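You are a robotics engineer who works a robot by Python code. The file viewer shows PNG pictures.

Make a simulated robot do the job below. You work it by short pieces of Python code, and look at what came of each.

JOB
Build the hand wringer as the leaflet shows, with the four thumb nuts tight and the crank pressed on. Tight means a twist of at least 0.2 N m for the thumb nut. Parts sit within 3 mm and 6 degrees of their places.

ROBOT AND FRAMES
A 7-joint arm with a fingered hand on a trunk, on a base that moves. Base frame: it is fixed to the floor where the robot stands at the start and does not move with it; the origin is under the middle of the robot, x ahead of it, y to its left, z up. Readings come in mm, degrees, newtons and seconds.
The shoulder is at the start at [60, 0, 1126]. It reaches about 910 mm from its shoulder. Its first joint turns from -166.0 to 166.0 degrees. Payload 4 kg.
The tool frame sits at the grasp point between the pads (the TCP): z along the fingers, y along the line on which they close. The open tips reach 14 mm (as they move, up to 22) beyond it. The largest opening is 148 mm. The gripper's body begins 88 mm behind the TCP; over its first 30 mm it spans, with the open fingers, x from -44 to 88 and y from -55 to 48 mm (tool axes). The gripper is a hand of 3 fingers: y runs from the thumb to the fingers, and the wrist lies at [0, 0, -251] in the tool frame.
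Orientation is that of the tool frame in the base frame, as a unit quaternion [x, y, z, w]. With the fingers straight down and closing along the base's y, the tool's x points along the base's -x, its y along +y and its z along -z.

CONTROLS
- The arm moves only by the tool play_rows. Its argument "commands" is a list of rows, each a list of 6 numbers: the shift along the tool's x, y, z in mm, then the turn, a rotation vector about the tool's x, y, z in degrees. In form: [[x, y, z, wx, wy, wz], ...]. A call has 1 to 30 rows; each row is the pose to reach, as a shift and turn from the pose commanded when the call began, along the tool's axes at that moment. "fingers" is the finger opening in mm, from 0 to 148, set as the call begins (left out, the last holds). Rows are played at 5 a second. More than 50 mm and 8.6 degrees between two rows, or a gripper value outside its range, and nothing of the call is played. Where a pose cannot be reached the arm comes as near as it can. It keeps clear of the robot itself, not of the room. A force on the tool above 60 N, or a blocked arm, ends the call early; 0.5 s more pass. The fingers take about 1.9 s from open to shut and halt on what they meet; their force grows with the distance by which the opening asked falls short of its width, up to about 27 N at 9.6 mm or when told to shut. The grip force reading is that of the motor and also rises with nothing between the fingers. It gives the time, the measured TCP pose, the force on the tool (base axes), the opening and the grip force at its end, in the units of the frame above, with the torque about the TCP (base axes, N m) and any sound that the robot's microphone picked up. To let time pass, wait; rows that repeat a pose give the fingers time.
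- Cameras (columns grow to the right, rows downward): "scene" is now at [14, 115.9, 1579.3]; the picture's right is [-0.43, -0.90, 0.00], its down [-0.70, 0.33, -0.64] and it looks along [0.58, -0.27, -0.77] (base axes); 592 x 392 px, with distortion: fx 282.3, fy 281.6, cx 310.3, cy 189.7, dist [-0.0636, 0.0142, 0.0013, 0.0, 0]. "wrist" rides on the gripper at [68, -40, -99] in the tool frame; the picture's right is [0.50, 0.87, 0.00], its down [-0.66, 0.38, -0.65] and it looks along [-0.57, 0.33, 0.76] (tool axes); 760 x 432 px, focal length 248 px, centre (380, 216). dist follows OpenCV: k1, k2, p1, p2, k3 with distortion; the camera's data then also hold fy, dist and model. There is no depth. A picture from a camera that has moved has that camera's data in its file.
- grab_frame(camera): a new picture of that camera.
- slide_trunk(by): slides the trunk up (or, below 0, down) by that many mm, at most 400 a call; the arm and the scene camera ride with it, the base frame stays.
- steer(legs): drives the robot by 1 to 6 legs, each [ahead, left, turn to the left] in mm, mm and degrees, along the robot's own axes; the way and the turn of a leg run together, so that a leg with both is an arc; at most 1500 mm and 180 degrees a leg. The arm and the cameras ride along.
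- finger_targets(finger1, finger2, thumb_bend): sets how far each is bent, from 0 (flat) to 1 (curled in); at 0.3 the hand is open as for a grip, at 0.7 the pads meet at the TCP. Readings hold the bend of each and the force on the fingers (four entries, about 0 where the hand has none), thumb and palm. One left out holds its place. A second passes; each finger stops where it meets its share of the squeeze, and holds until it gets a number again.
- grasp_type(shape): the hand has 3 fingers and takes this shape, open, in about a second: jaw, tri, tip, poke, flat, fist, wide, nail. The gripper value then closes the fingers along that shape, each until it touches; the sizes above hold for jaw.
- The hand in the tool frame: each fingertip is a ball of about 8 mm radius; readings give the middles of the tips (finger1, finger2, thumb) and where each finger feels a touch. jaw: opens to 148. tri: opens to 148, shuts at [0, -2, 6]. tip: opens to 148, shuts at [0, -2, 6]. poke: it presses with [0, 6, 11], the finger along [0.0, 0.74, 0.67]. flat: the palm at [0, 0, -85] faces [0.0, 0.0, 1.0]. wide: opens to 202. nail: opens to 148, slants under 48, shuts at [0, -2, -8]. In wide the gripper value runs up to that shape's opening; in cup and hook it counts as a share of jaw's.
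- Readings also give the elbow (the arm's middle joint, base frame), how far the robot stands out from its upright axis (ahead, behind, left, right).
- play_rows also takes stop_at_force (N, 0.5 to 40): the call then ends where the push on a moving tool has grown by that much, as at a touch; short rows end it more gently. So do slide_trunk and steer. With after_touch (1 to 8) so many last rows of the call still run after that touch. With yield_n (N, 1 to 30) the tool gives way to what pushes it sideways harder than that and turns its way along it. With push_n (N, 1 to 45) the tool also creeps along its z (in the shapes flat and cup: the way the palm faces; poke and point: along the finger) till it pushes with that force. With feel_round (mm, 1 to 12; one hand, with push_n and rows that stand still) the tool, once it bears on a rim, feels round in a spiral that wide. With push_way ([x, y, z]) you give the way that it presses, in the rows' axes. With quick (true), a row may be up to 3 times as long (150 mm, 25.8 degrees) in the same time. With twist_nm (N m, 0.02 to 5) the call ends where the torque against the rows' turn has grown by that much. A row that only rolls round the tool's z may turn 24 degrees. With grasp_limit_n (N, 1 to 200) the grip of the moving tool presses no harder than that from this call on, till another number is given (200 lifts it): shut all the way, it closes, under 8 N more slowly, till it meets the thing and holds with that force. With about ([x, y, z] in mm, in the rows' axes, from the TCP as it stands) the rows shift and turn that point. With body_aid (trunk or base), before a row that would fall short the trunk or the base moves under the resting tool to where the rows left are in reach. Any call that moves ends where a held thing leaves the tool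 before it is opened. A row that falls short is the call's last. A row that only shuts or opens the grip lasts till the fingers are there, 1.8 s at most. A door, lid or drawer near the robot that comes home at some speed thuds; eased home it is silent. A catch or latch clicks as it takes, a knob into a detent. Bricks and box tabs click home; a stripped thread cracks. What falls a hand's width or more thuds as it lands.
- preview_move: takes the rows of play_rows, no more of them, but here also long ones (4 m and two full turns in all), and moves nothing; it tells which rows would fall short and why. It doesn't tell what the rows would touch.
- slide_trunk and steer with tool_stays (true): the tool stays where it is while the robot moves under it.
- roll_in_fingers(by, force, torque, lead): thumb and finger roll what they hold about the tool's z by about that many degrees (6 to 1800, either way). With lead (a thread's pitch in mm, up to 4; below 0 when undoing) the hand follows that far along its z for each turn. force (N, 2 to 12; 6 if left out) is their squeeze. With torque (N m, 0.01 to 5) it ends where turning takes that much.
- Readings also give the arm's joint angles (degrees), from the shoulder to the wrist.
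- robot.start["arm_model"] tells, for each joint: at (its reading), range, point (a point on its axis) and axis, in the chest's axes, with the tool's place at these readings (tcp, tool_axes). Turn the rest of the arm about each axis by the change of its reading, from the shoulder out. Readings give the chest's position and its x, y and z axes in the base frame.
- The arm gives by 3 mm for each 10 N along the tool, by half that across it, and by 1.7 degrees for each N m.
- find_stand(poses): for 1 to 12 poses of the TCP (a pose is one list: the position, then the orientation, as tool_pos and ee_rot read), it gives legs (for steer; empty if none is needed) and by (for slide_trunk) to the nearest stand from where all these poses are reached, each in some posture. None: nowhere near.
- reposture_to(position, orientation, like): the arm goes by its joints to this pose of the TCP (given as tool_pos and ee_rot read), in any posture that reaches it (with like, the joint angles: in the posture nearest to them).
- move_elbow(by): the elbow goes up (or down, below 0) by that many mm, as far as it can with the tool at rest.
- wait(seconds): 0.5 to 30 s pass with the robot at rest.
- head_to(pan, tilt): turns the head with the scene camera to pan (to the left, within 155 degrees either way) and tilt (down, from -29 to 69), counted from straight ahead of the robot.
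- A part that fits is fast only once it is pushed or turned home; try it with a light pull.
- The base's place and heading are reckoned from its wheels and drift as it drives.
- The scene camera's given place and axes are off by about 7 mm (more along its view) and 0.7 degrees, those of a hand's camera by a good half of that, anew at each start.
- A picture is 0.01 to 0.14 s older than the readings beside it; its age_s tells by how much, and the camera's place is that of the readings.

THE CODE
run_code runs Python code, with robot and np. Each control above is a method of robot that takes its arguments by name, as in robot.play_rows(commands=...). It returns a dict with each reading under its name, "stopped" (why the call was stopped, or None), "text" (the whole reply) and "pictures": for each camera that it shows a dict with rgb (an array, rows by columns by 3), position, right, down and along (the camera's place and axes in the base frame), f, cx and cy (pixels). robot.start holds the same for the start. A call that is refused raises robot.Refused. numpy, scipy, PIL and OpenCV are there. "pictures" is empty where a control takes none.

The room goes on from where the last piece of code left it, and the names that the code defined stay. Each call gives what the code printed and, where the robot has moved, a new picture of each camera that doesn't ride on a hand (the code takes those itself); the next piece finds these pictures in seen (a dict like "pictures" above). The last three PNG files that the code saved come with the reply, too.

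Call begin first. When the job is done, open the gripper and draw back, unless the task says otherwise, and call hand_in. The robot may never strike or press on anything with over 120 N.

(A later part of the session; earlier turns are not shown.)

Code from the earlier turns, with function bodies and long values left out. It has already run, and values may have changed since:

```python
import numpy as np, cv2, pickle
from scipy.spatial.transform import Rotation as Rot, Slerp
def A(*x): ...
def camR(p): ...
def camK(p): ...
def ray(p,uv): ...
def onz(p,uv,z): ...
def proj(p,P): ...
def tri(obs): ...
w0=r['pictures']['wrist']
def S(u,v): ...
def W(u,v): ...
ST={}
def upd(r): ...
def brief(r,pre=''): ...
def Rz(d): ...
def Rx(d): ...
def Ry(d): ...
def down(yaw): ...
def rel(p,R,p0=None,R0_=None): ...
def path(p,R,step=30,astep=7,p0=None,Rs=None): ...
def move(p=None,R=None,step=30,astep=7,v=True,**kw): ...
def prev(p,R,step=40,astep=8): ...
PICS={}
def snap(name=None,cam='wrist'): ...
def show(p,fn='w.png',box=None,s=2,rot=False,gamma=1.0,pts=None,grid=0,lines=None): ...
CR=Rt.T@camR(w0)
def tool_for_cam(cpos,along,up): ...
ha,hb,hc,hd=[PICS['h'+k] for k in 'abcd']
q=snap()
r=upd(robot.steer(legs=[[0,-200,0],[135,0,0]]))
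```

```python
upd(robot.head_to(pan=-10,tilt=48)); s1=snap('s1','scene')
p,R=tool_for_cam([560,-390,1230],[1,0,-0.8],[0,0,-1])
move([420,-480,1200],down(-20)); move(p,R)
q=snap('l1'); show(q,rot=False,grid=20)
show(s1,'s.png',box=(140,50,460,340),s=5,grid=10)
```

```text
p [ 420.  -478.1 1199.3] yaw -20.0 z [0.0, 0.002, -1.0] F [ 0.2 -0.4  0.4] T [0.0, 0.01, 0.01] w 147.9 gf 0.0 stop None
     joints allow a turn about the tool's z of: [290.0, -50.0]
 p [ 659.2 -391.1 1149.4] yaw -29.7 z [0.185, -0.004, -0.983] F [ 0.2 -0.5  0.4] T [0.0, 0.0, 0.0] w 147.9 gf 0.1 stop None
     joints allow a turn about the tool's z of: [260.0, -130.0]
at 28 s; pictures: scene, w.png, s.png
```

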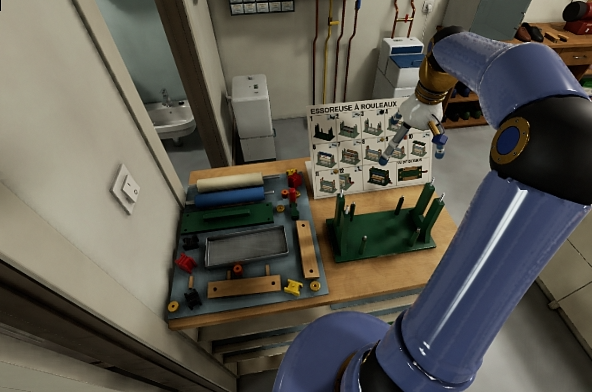

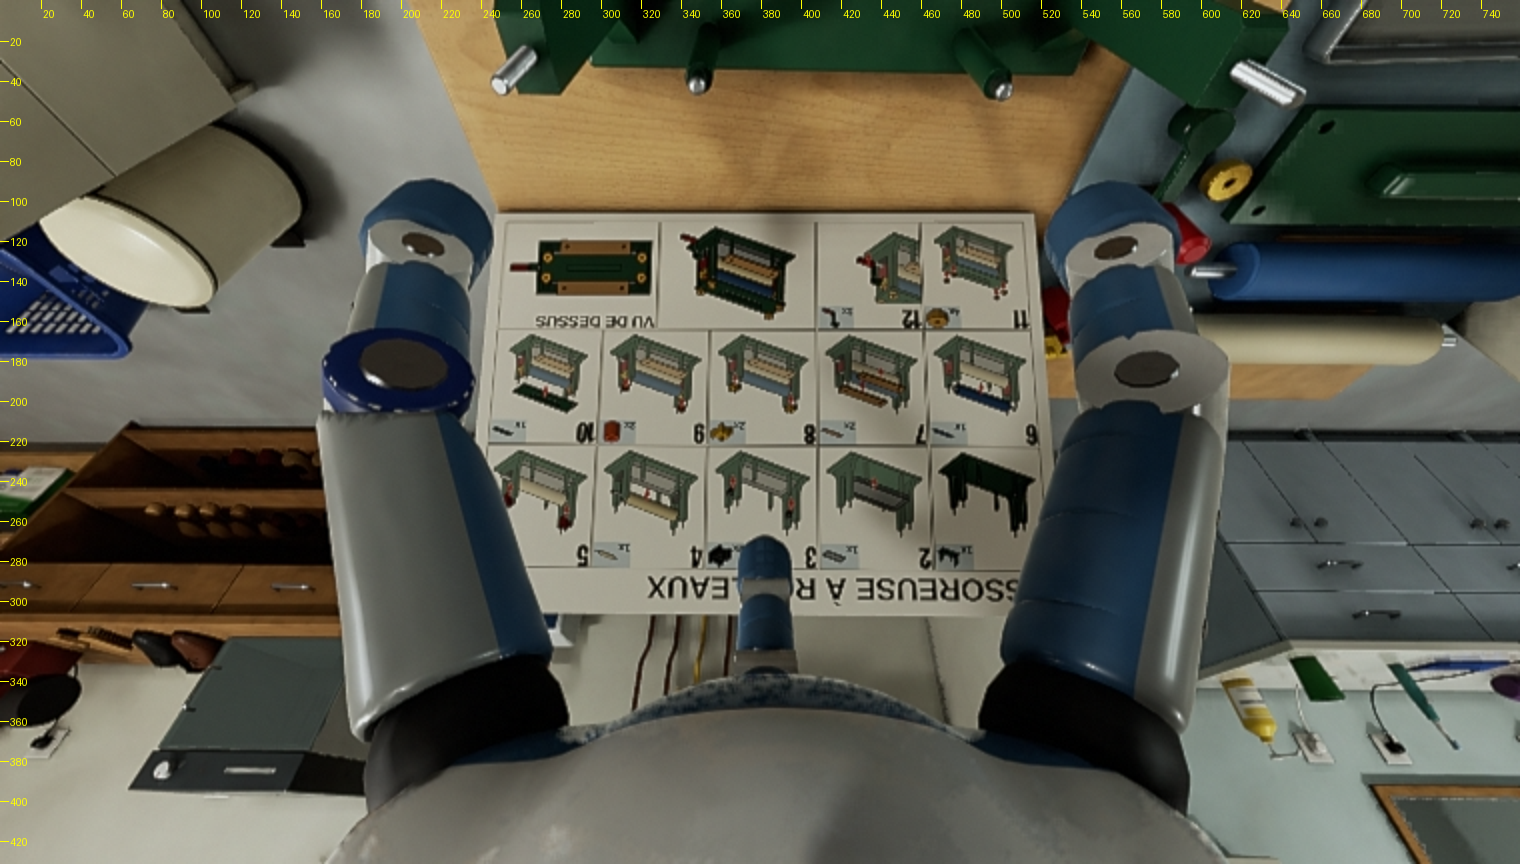

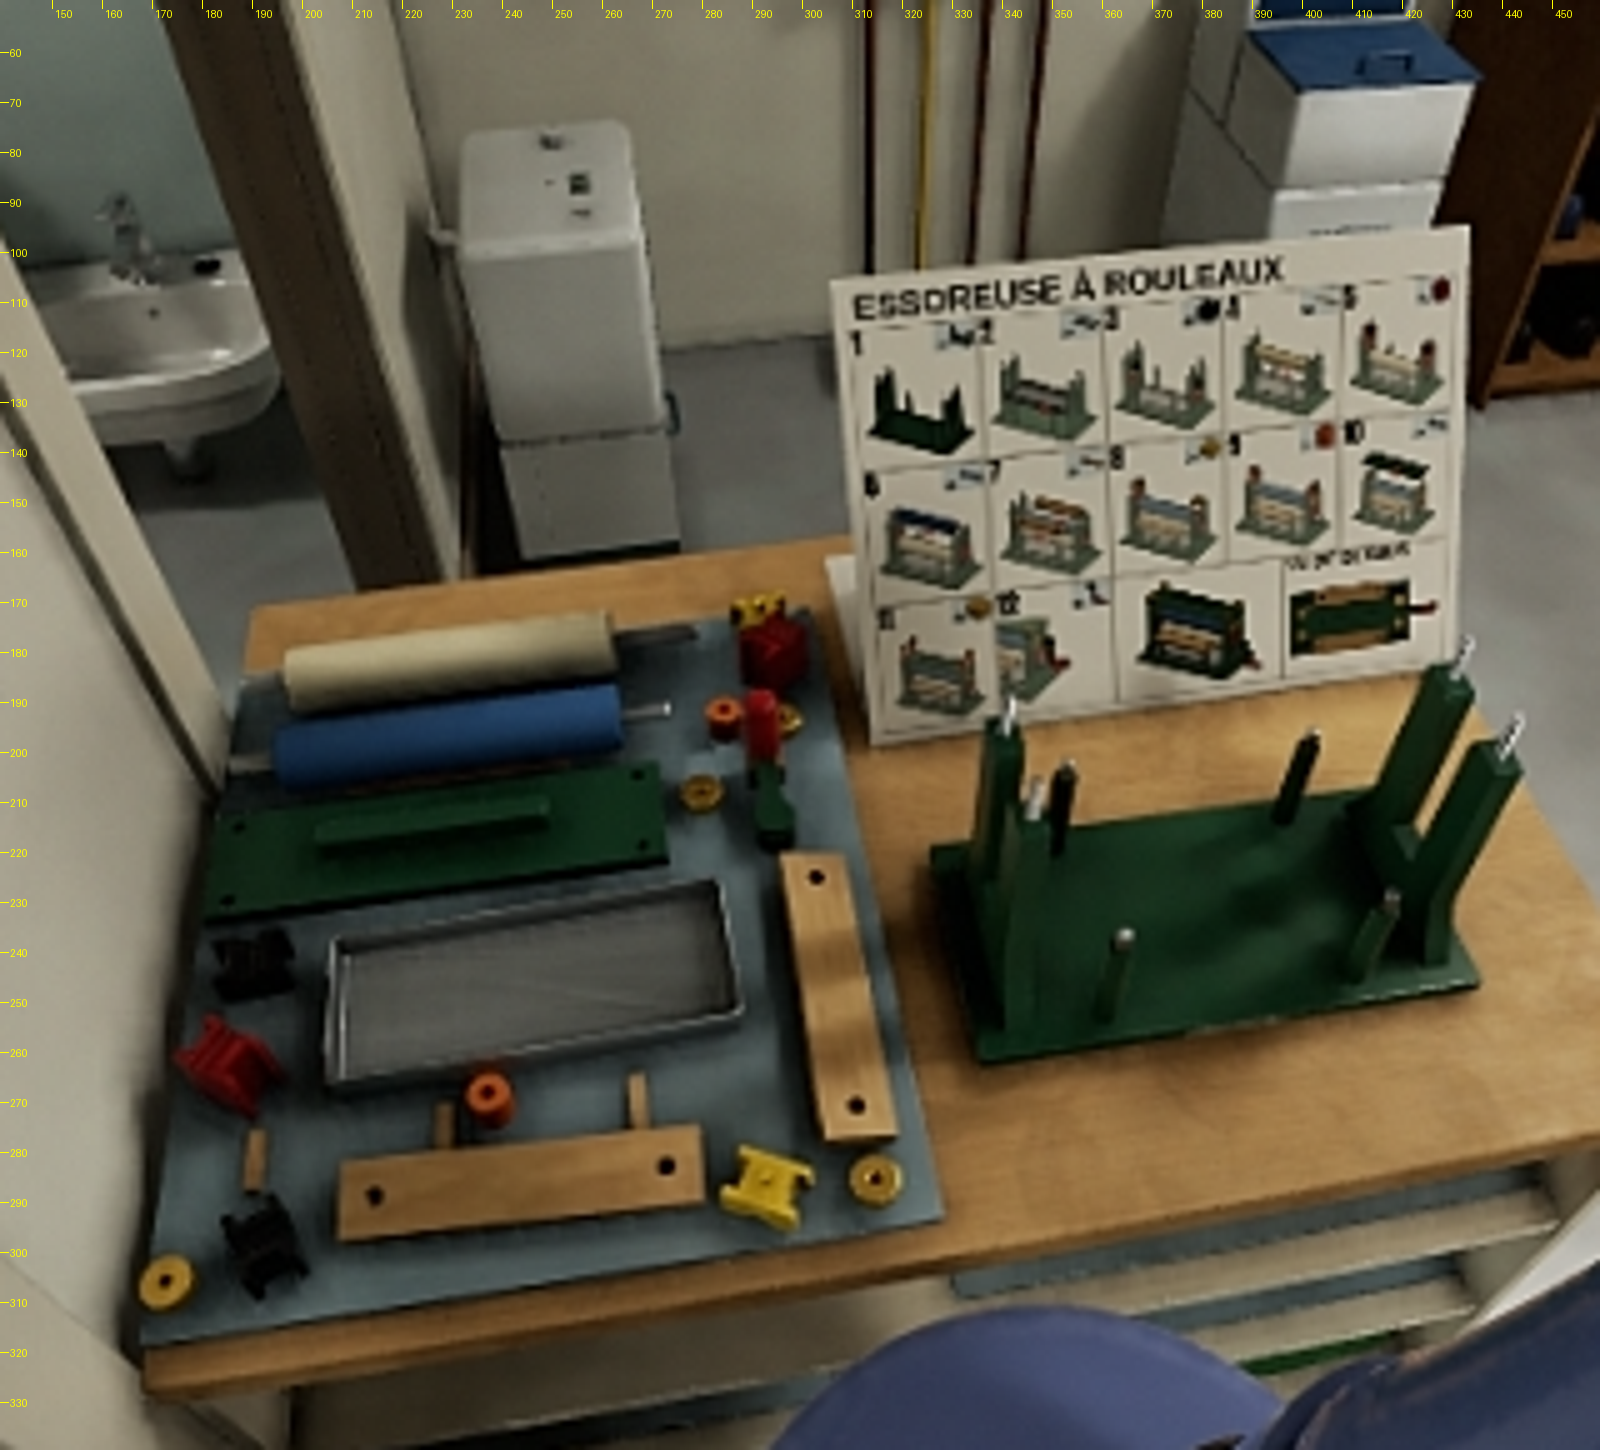

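```python
l1=PICS['l1']; l0=PICS['l0']
def S1(u,v): return (140+u/5-.5,50+v/5-.5)
def W(u,v): return (u/2-.5,v/2-.5)
def Wr(u,v): return ((1520-u)/2-.5,(864-v)/2-.5)
LP={}
for n,a,b in [('bl',S1(870,745),W(1033,213)),('br',S1(1452,672),W(496,213)),('g6tl',S1(858,472),W(1042,447)),('g9tl',S1(1228,432),W(709,446)),('stud fl',S1(1012,702),W(1297,97)),('stud fr',S1(1467,638),W(501,86)),('pin fl',S1(1069,763),W(1003,91)),('pin fr',S1(1313,734),W(697,86))]:
    LP[n]=tri([(s1,a),(l1,b)]); print(n,LP[n])
print(tri([(s1,S1(831,280)),(l0,Wr(595,207))]))
```

```text
bl (array([ 763.1, -176.5,  851.5]), array([2.3, 2.3]))
br (array([ 762.4, -602.7,  849.2]), array([1.1, 1.1]))
g6tl (array([ 857.5, -183.7, 1011.2]), array([1.5, 1.5]))
g9tl (array([ 853.7, -430.2, 1014.1]), array([1.7, 1.7]))
stud fl (array([ 619.2, -220.6, 1048.5]), array([0.4, 0.4]))
stud fr (array([ 614.6, -468.9, 1055.9]), array([1., 1.]))
pin fl (array([ 649.6, -272.2,  949.3]), array([1.7, 1.7]))
pin fr (array([ 646.6, -422. ,  949.4]), array([1.2, 1.2]))
(array([ 928. , -179. , 1110.2]), array([0., 0.]))
at 28 s; pictures: none, as the robot has not moved
```

```python
LO=A(763,-177,850); LU=A(0,-1,0); LV=A(.5,0,.866); LN=A(-.866,0,.5)
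def LPt(u,v): return LO+u*LU+v*LV
def leafpose(u,v,theta,look,d):
    a=A(np.cos(np.radians(theta-40.7)),0,-np.sin(np.radians(theta-40.7)))
    l=A(np.cos(np.radians(look)),0,-np.sin(np.radians(look)))
    c=LPt(u,v)-l*d
    p,R=tool_for_cam(c,a,[0,0,-1])
    tips=p+np.array(ST['r']['fingertips'])@R.T
    cl=((tips-LO)@LN).min()-8
    studs=A([618,-220,1052],[616,-469,1052],[560,-220,1052],[560,-469,1052])
    cs=np.linalg.norm(studs-c,axis=1).min()
    return p,R,c,cl,cs,tips[:,2].min()
for v,th,look,d in [(228,50,35,175),(142,55,42,175),(54,68,55,180)]:
    for u in (50,130,212,295,375):
        p,R,c,cl,cs,tz=leafpose(u,v,th,look,d); print(u,v,p,c,round(cl),round(cs),round(tz),'short' in prev(p,R))
def rect(p,u0,u1,v0,v1,s=5):
    U,V=np.meshgrid(np.arange(u0,u1,1/s),np.arange(v1,v0,-1/s))
    P=LO+U[...,None]*LU+V[...,None]*LV
    uv=proj(p,P.reshape(-1,3)).reshape(U.shape+(2,)).astype(np.float32)
    return cv2.remap(p['rgb'],uv[...,0],uv[...,1],cv2.INTER_CUBIC)
show(rect(l1,-10,440,-10,310,3.5),'m.png',s=1)
```

```text
50 228 [ 859.2 -225.7 1122.1] [ 733.6 -227.  1147.8] 11 150 1091 False
130 228 [ 859.2 -305.7 1122.1] [ 733.6 -307.  1147.8] 11 174 1091 False
212 228 [ 859.2 -387.7 1122.1] [ 733.6 -389.  1147.8] 11 172 1091 False
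295 228 [ 859.2 -470.7 1122.1] [ 733.6 -472.  1147.8] 11 152 1091 False
375 228 [ 859.2 -550.7 1122.1] [ 733.6 -552.  1147.8] 11 173 1091 False
50 142 [ 826.8 -225.7 1053.5] [ 703.9 -227.  1090.1] -2 94 1024 False
130 142 [ 826.8 -305.7 1053.5] [ 703.9 -307.  1090.1] -2 128 1024 False
212 142 [ 826.8 -387.7 1053.5] [ 703.9 -389.  1090.1] -2 125 1024 False
295 142 [ 826.8 -470.7 1053.5] [ 703.9 -472.  1090.1] -2 96 1024 False
375 142 [ 826.8 -550.7 1053.5] [ 703.9 -552.  1090.1] -2 127 1024 False
50 54 [ 798.2 -225.7  980.9] [ 686.8 -227.  1044.2] -29 70 959 False
130 54 [ 798.2 -305.7  980.9] [ 686.8 -307.  1044.2] -29 111 959 False
212 54 [ 798.2 -387.7  980.9] [ 686.8 -389.  1044.2] -29 107 959 False
295 54 [ 798.2 -470.7  980.9] [ 686.8 -472.  1044.2] -29 71 959 False
375 54 [ 798.2 -550.7  980.9] [ 686.8 -552.  1044.2] -29 109 959 False
at 28 s; pictures: scene, m.png
```

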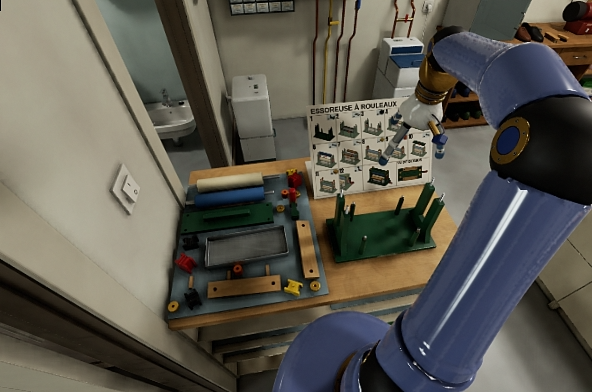

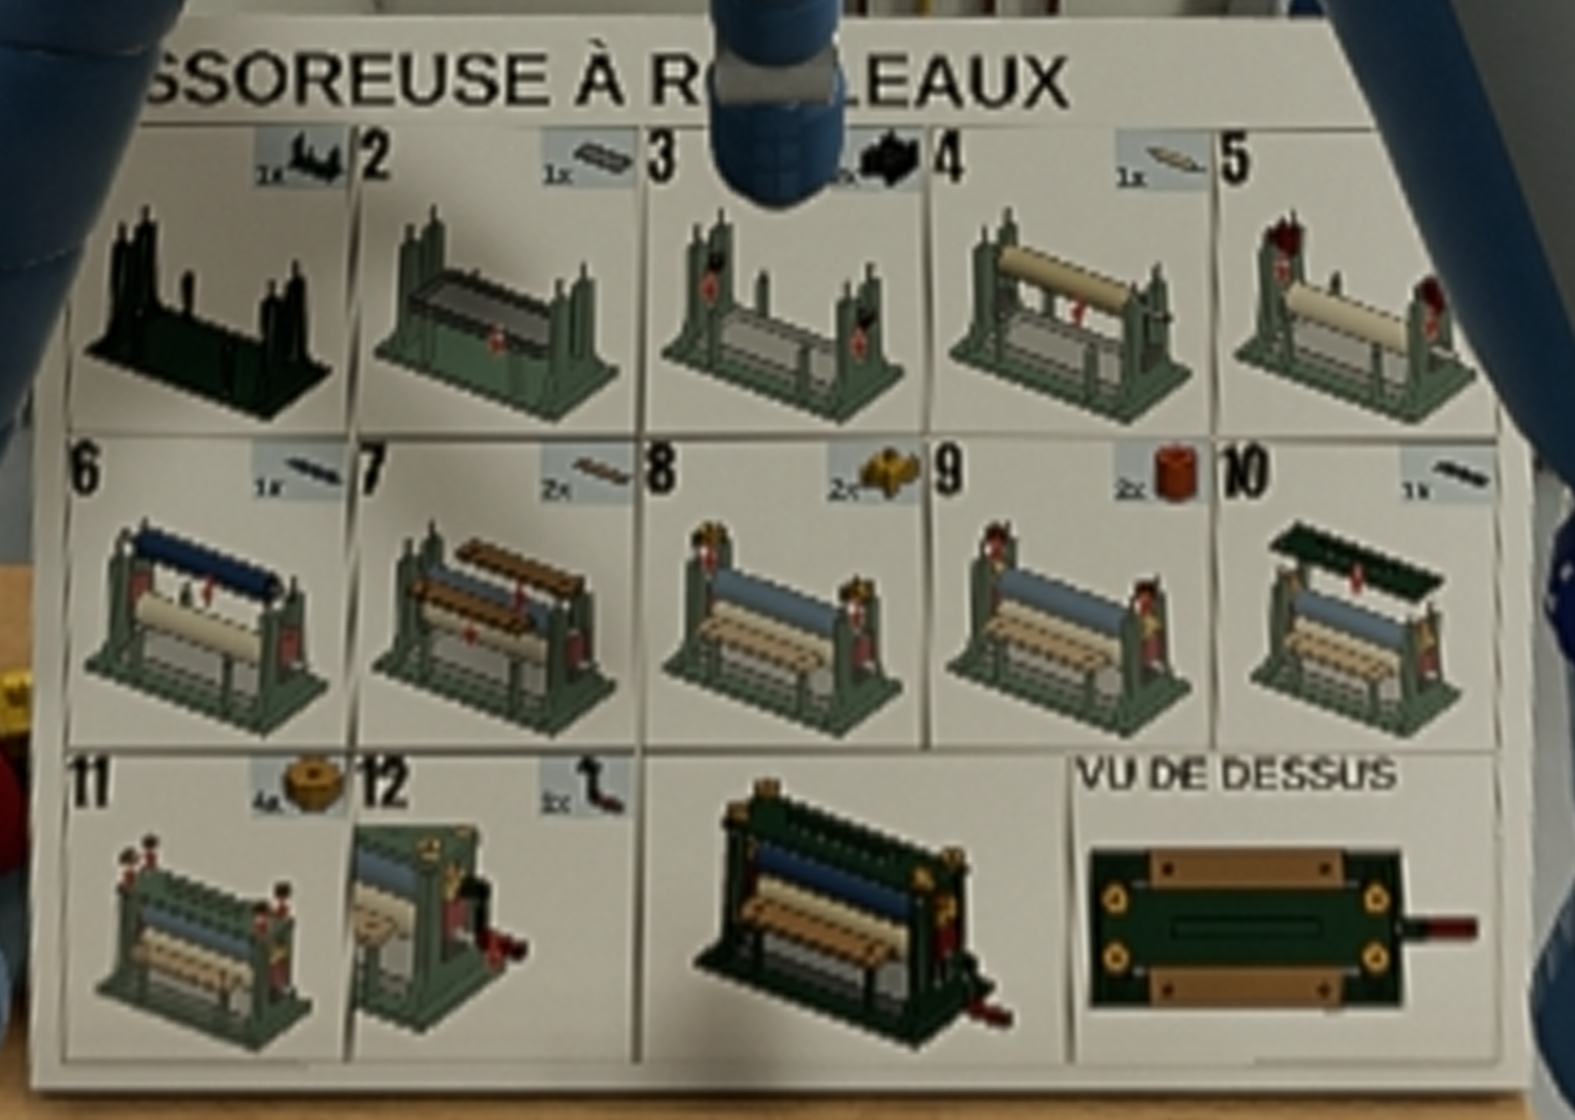

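```python
def leafpose_safe(u,v,th,look,clear=22):
    for d in range(130,300,3):
        p,R,c,cl,cs,tz=leafpose(u,v,th,look,d)
        if cl>=clear: return p,R,c,cl,cs,d
for v,th,look in [(228,42,35),(142,42,40),(54,50,52)]:
    print(leafpose_safe(50,v,th,look)[2:],leafpose_safe(50,v,th,look)[0])
p,R,*_=leafpose_safe(375,228,42,35)
move(p+60*LN,R)
ims=[]
for i,u in enumerate((375,295,212,130,50)):
    p,R,*_=leafpose_safe(u,228,42,35); move(p,R,v=False); robot.wait(seconds=.5); q=snap('r1_%d'%i); ims.insert(0,rect(q,u-46,u+46,180,280,6))
show(np.hstack(ims[:3]),'a.png',s=1,gamma=.7); show(np.hstack(ims[3:]),'b.png',s=1,gamma=.7); show(q)
```

```text
(array([ 738.6, -227. , 1144.4]), np.float64(22.466081230068312), np.float64(152.04940481211307), 169) [ 866.5 -225.7 1136.4]
(array([ 702.2, -227. , 1083.5]), np.float64(23.496280393034098), np.float64(90.22012564494436), 172) [ 830.2 -225.7 1075.5]
(array([ 665.6, -227. , 1055.9]), np.float64(23.758084712998183), np.float64(48.30906343975059), 202) [ 791.2 -225.7 1030.2]
 p [ 812.7 -551.9 1164.6] yaw -21.1 z [0.741, 0.003, -0.672] F [ 0.4  0.2 -0.3] T [-0.01, 0.01, 0.04] w 147.9 gf 0.0 stop None
     joints allow a turn about the tool's z of: [300.0, -100.0]
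at 38 s; pictures: scene, a.png, b.png, w.png
```

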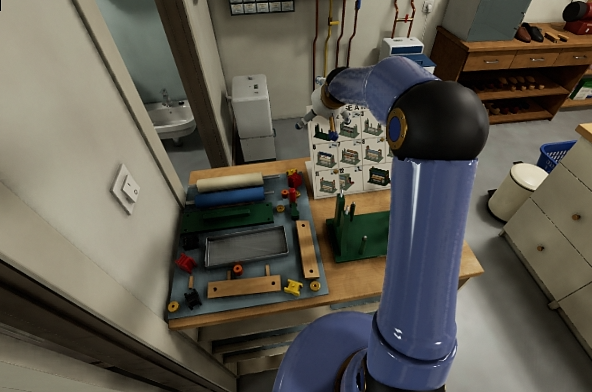

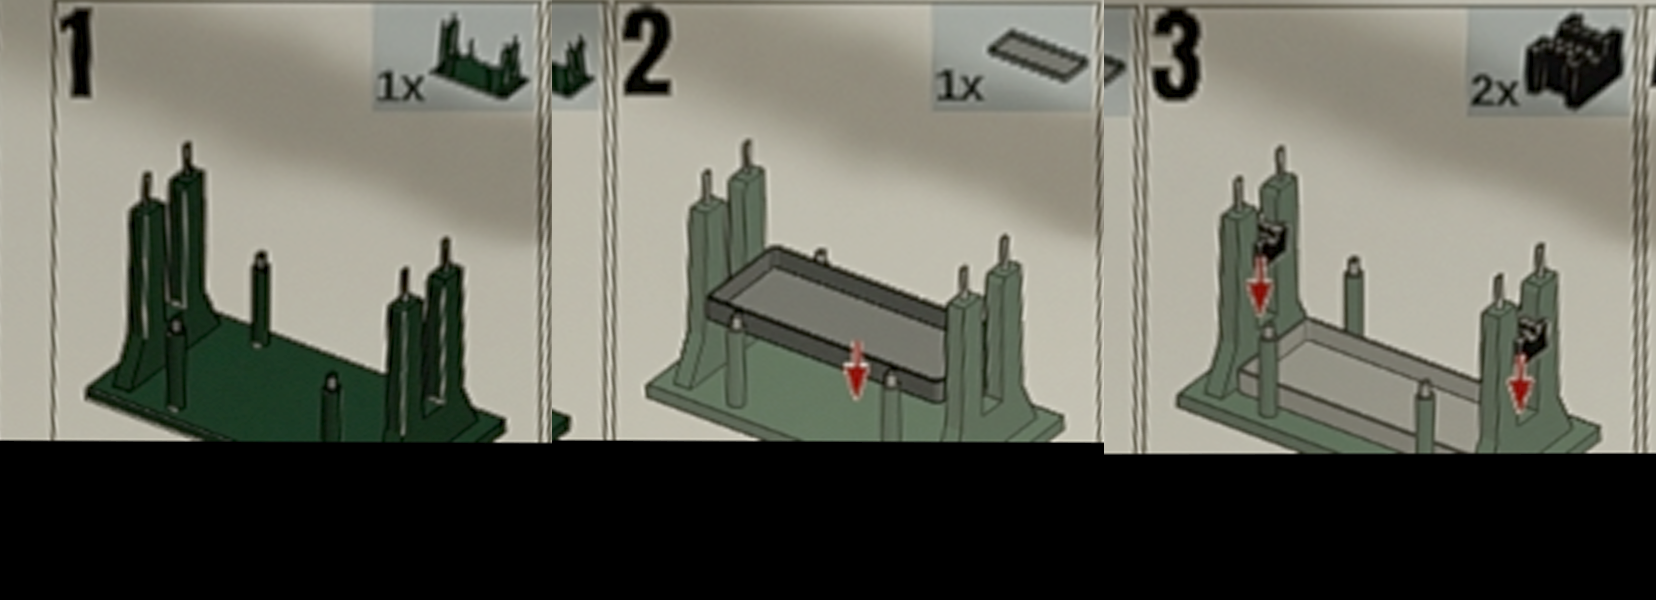

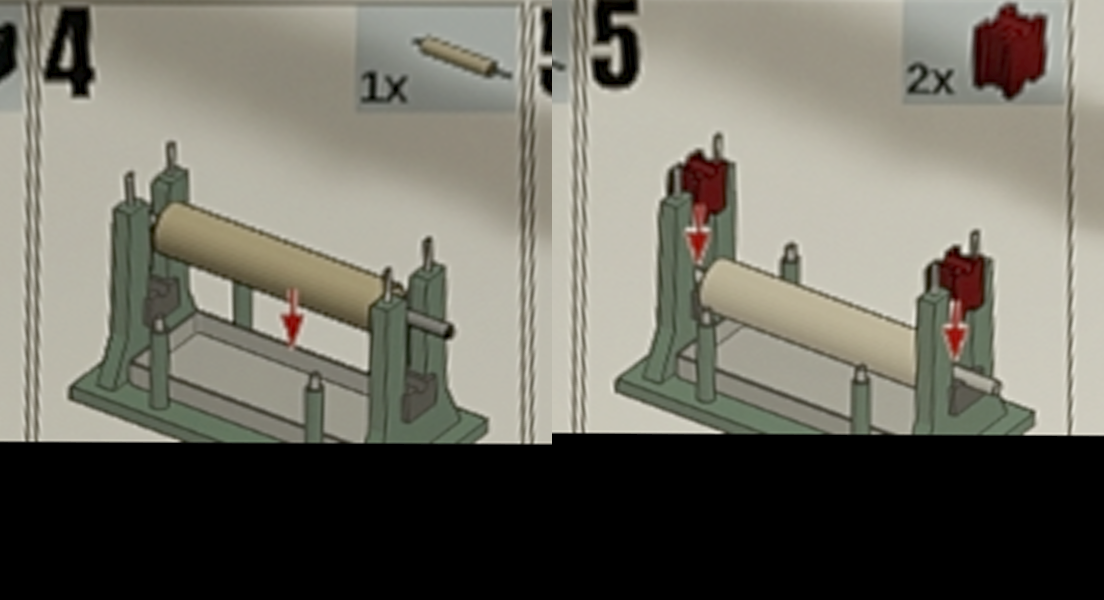

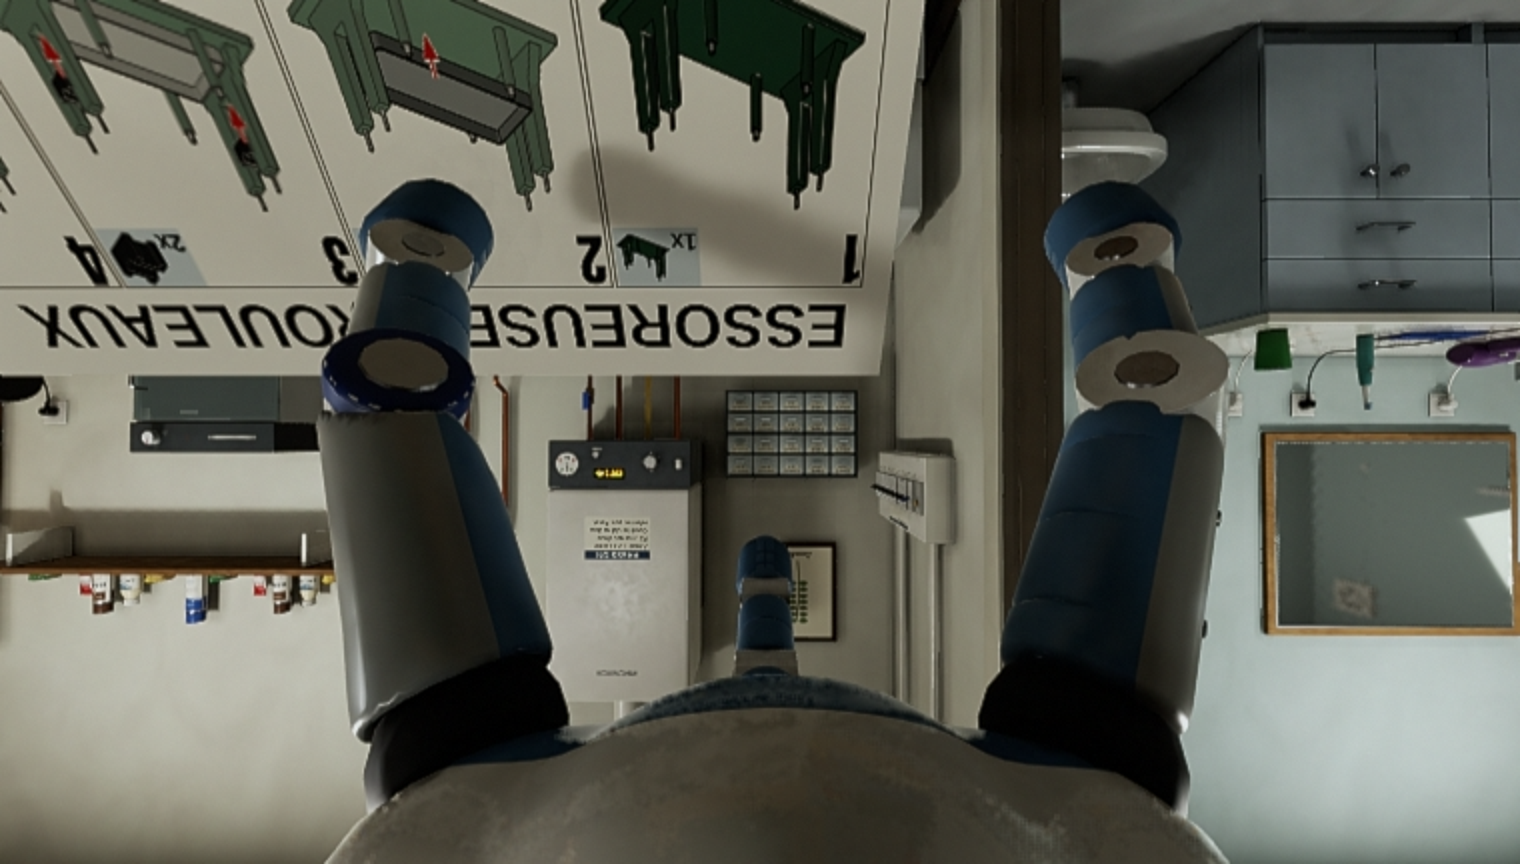

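```python
print(leafpose_safe(50,138,50,37)[2:])
ims=[]
p,R,*_=leafpose_safe(50,138,50,37); move(ST['p']+30*LN,v=False); move(p+30*LN,R,v=False)
for i,u in enumerate((50,130,212,295,375)):
    p,R,*_=leafpose_safe(u,138,50,37); move(p,R,v=False); robot.wait(seconds=.5); q=snap('r2_%d'%i); ims.append(rect(q,u-46,u+46,90,190,6))
show(np.hstack(ims[:3]),'a.png',s=1,gamma=.7); show(np.hstack(ims[3:]),'b.png',s=1,gamma=.7)
print(leafpose_safe(130,52,58,48)[2:])
```

```text
(array([ 682.7, -227. , 1082. ]), np.float64(22.072441829846397), np.float64(71.63893126678886), 187)
(array([ 647.8, -307. , 1051.8]), np.float64(22.524067476775727), np.float64(91.96666987814685), 211)
at 47 s; pictures: scene, a.png, b.png
```

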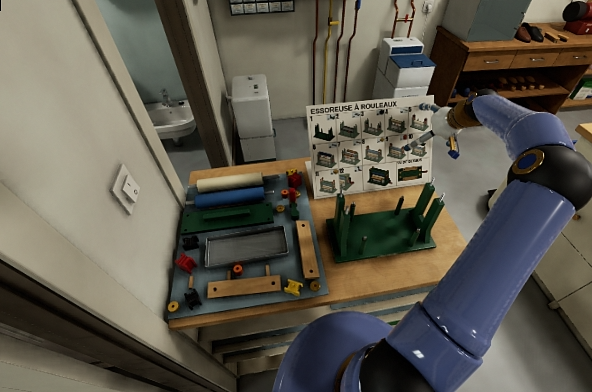

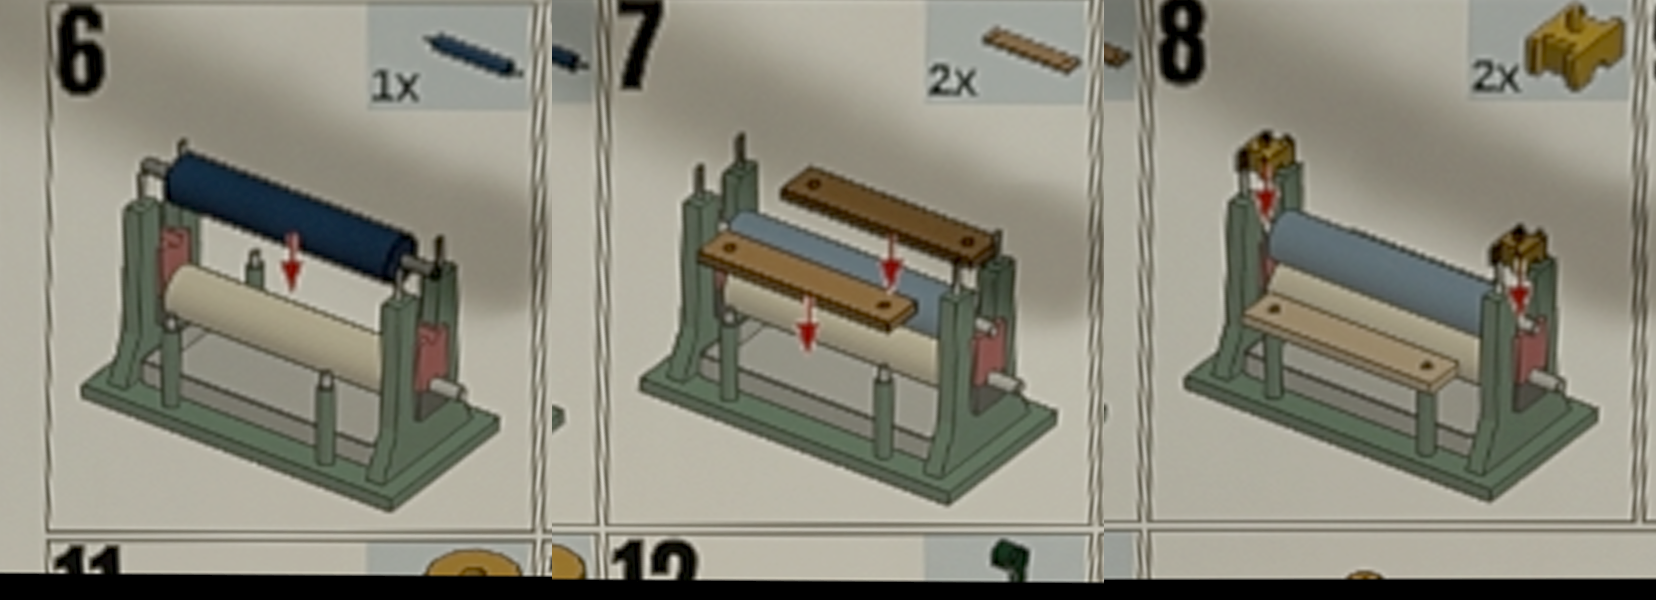

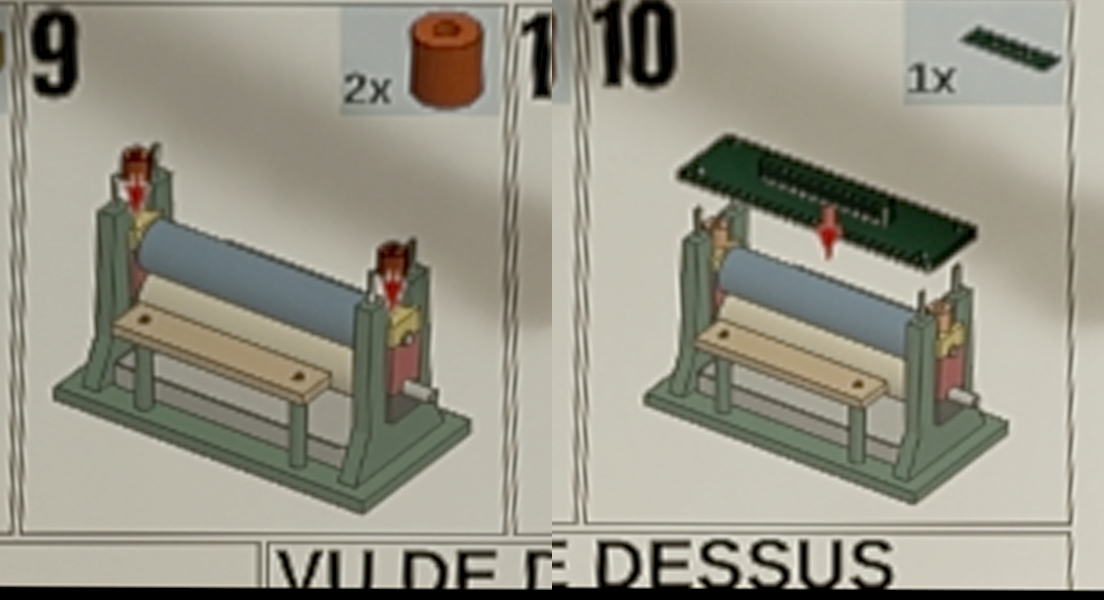

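```python
ims=[]
p,R,*_=leafpose_safe(205,52,58,48); move(ST['p']+A(-20,0,50),v=False); move(p+A(0,0,80),R,v=False)
for i,u in enumerate((205,135)):
    p,R,*_=leafpose_safe(u,52,58,48); move(p,R,step=20,v=False); robot.wait(seconds=.5); q=snap('r3_%d'%i)
move(ST['p']+A(-10,0,90))
show(rect(PICS['r3_1'],0,185,0,100,9),'a.png',s=1,gamma=.6); show(rect(PICS['r3_0'],170,430,0,100,7),'b.png',s=1,gamma=.55)
```

```text
p [ 759.1 -311.1 1096.7] yaw -26.2 z [0.528, -0.004, -0.849] F [ 0.6 -0.9  0.5] T [0.01, 0.02, -0.02] w 147.9 gf 0.0 stop None
     joints allow a turn about the tool's z of: [290.0, -140.0]
at 54 s; pictures: scene, a.png, b.png
```

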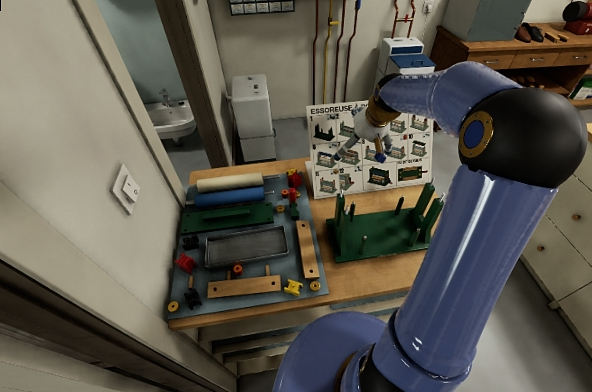

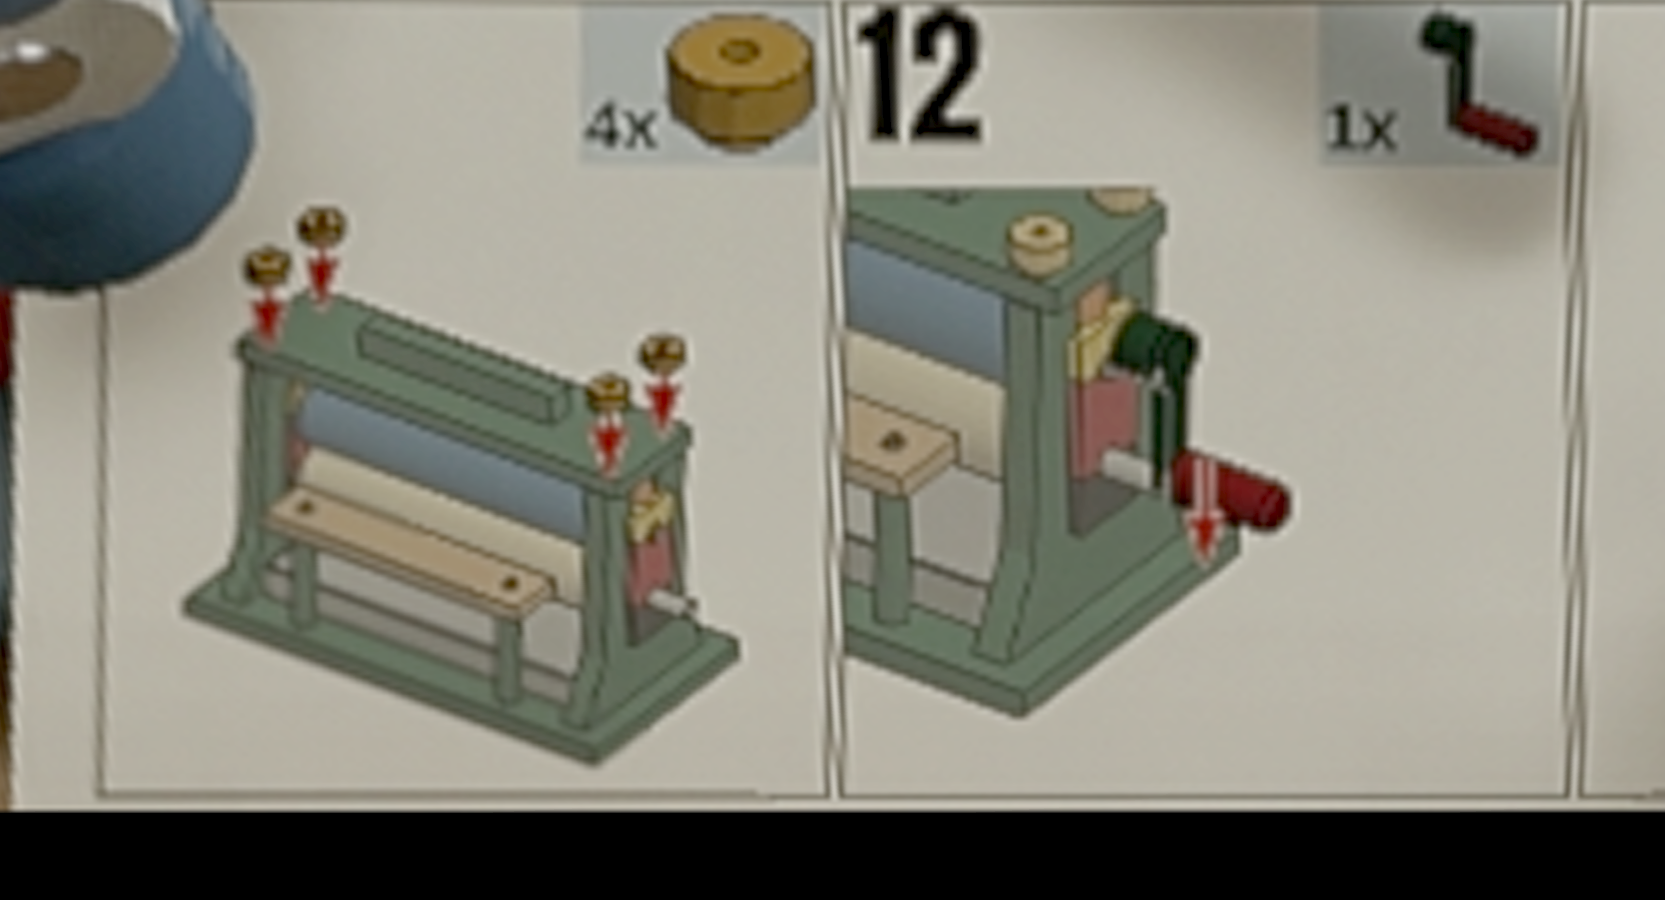

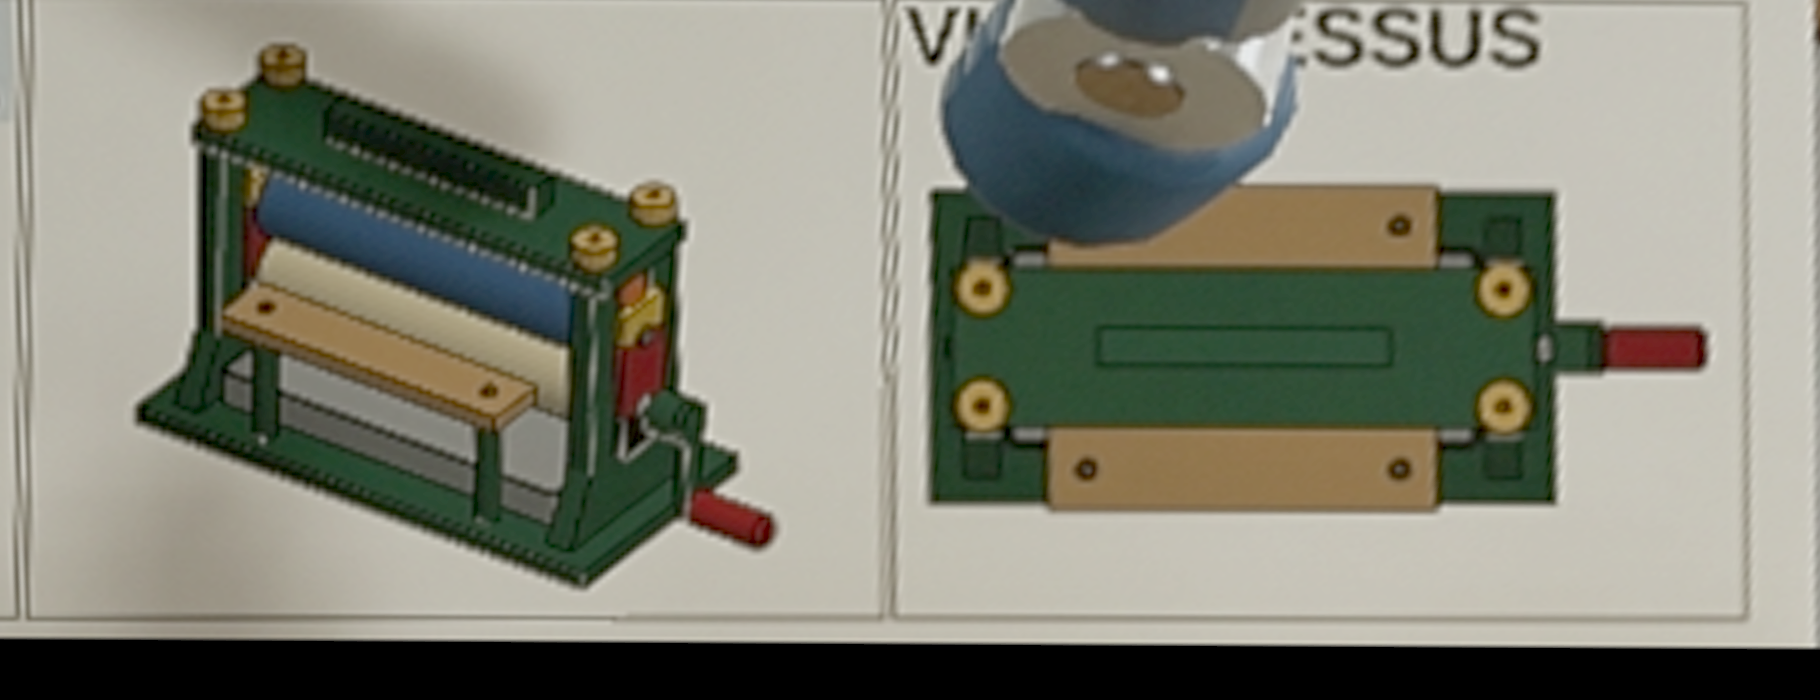

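```python
for k,p in PICS.items():
    if p['rgb'].shape[1]==760:
        c=p['tR'].T@(p['position']-p['tp']); print(k,np.round(c,2).tolist(),np.round(Rot.from_matrix(CR.T@p['tR'].T@camR(p)).as_rotvec(degrees=True),2).tolist())
tgt=LPt(212,150)
cands=[]
for roll,az,el,d in [(0,0,35,330),(45,0,35,330),(-45,0,35,330),(-90,0,45,330),(90,0,45,330),(-140,0,60,330),(140,0,60,330),(180,0,65,330),(0,30,35,330),(0,-30,35,330),(0,0,15,330)]:
    a=Rz(az)@A(np.cos(np.radians(el)),0,-np.sin(np.radians(el)))
    up=Rot.from_rotvec(a*roll,degrees=True).apply([0,0,-1])
    p,R=tool_for_cam(tgt-a*d,a,up)
    tips=p+np.array(ST['r']['fingertips'])@R.T
    print(roll,az,el,p,tgt-a*d,tips[:,2].min().round(),R[:,2],prev(p,R)[:60])
    cands.append((p,R))
```

```text
l0 [70.22, -39.1, -100.94] [-0.19, -0.1, 0.05]
l1 [69.71, -39.82, -98.61] [-0.19, -0.1, 0.0]
r1_0 [67.89, -39.26, -99.84] [-0.23, -0.32, 0.09]
r1_1 [67.72, -40.64, -98.8] [-0.14, -0.04, 0.13]
r1_2 [70.26, -40.78, -100.57] [-0.02, -0.04, 0.08]
r1_3 [67.88, -39.77, -99.25] [-0.11, -0.11, -0.01]
r1_4 [68.27, -40.83, -99.13] [-0.15, 0.01, -0.03]
r2_0 [70.12, -39.54, -98.58] [-0.19, -0.12, 0.09]
r2_1 [68.13, -40.43, -100.48] [-0.29, -0.13, 0.1]
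r2_2 [67.79, -40.5, -100.04] [-0.1, -0.26, 0.07]
r2_3 [70.81, -39.66, -98.47] [-0.2, -0.32, 0.13]
r2_4 [69.25, -39.33, -99.03] [-0.19, -0.45, 0.03]
r3_0 [68.19, -41.48, -100.41] [-0.16, -0.12, 0.19]
r3_1 [67.64, -41.09, -98.7] [-0.12, 0.05, 0.14]
0 0 35 [ 669.7 -387.7 1091.5] [ 567.7 -389.  1169.2] 1075.0 [ 0.2 -0.  -1. ] every row is in reach
fingertips at the last pose, as now be
45 0 35 [ 671.  -384.5 1093.5] [ 567.7 -389.  1169.2] 1044.0 [ 0.4  0.5 -0.8] every row is in reach
fingertips at the last pose, as now be
-45 0 35 [ 670.  -391.7 1092. ] [ 567.7 -389.  1169.2] 1043.0 [ 0.4 -0.5 -0.8] every row is in reach
fingertips at the last pose, as now be
-90 0 45 [ 694.3 -394.1 1121.8] [ 604.7 -389.  1213.2] 1081.0 [ 0.5 -0.7 -0.5] every row is in reach
fingertips at the last pose, as now be
90 0 45 [ 696.1 -383.9 1123.6] [ 604.7 -389.  1213.2] 1082.0 [ 0.5  0.7 -0.5] every row is in reach
fingertips at the last pose, as now be
-140 0 60 [ 739.7 -393.3 1156.3] [ 673.  -389.  1265.7] 1084.0 [ 0.8 -0.4 -0.4] every row is in reach
fingertips at the last pose, as now be
140 0 60 [ 741.1 -386.7 1157.1] [ 673.  -389.  1265.7] 1084.0 [ 0.8  0.4 -0.4] every row is in reach
fingertips at the last pose, as now be
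180 0 65 [ 757.3 -390.3 1165.1] [ 698.5 -389.  1279. ] 1087.0 [ 0.9  0.  -0.4] every row is in reach
fingertips at the last pose, as now be
0 30 35 [ 691.6 -472.1 1091.5] [ 603.9 -524.2 1169.2] 1075.0 [ 0.2  0.1 -1. ] every row is in reach
fingertips at the last pose, as now be
0 -30 35 [ 692.8 -303.7 1091.5] [ 603.9 -253.8 1169.2] 1075.0 [ 0.2 -0.1 -1. ] every row is in reach
fingertips at the last pose, as now be
0 0 15 [ 641.6 -387.7 1027.2] [ 519.2 -389.  1065.3] 999.0 [ 0.6 -0.  -0.8] every row is in reach
fingertips at the last pose, as now be
at 54 s; pictures: scene
```

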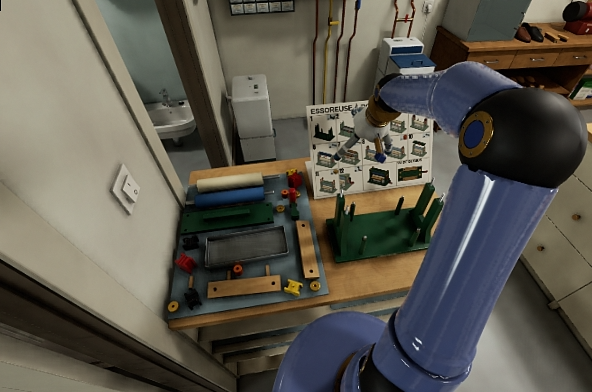

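```python
def look(name=None,t=0.5):
    upd(robot.wait(seconds=t)); return snap(name)
move(ST['p']+A(-40,0,60),v=False)
order=[0,8,9,2,3,5,3,0,1,4,6,4,1]
done=set()
for i in order:
    p,R=cands[i]; r=move(p+A(0,0,55),R,v=False)
    if r['stopped'] or 'short' in r['text']: brief(r)
    if i not in done:
        q=look('c%d'%i); done.add(i)
        c=q['tR'].T@(q['position']-q['tp']); print(i,np.round(c,2).tolist(),np.round(Rot.from_matrix(CR.T@q['tR'].T@camR(q)).as_rotvec(degrees=True),2).tolist(), ST['p']-p-A(0,0,55), ST['r']['joint angles'])
move(cands[0][0]+A(0,0,55),cands[0][1])
ks=['c%d'%i for i in (0,8,9,2,3,5,1,4,6)]
M=np.vstack([np.hstack([PICS[k]['rgb'] for k in ks[j:j+3]]) for j in (0,3,6)]); show(M,'m.png',s=.8)
```

```text
0 [69.29, -40.03, -99.7] [-0.08, -0.31, 0.03] [-0.3 -0.6  1. ] [53.5, 19.6, 36.6, 88.1, -7.6, 62.7, -77.1]
8 [69.49, -38.7, -100.3] [-0.26, -0.16, 0.01] [-1.  -0.9 -0.3] [56.9, 36.9, 39.8, 64.4, -11.6, 77.1, -112.8]
9 [68.6, -40.86, -100.26] [-0.05, -0.17, 0.11] [1.8 0.8 0.7] [32.4, 17.3, 28.4, 89.5, -15.7, 62.4, -30.1]
2 [70.17, -39.95, -99.33] [-0.05, -0.11, 0.13] [ 0.5 -0.1  1.4] [37.4, 9.0, 28.1, 106.9, -40.5, 44.2, -77.2]
3 [68.21, -38.24, -99.55] [-0.22, -0.21, 0.16] [-1.5 -1.  -0.3] [30.5, 6.9, 26.4, 117.2, -81.4, 40.3, -77.8]
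5 [66.27, -37.88, -98.79] [-0.12, -0.12, 0.11] [0.8 1.1 0.4] [36.1, 4.5, 21.7, 119.0, -125.6, 15.0, -88.7]
1 [68.32, -39.89, -101.74] [-0.02, -0.13, 0.28] [-0.3  0.1 -1.5] [61.9, 26.9, 32.9, 84.6, 22.8, 69.8, -68.5]
4 [69.19, -41.3, -99.55] [-0.22, -0.08, 0.08] [-0.2 -0.5 -0.2] [65.1, 32.2, 31.1, 83.1, 43.6, 73.4, -40.5]
6 [69.82, -39.73, -98.65] [-0.18, -0.03, 0.08] [-1.2  0.3 -0.5] [64.4, 21.6, 29.4, 98.2, 67.6, 52.6, -6.7]
 p [ 668.1 -388.8 1146.1] yaw -29.1 z [0.245, 0.0, -0.97] F [-1.  -0.6  0.6] T [0.01, -0.02, -0.02] w 147.9 gf 0.1 stop None
     joints allow a turn about the tool's z of: [260.0, -130.0]
at 88 s; pictures: scene, m.png
```

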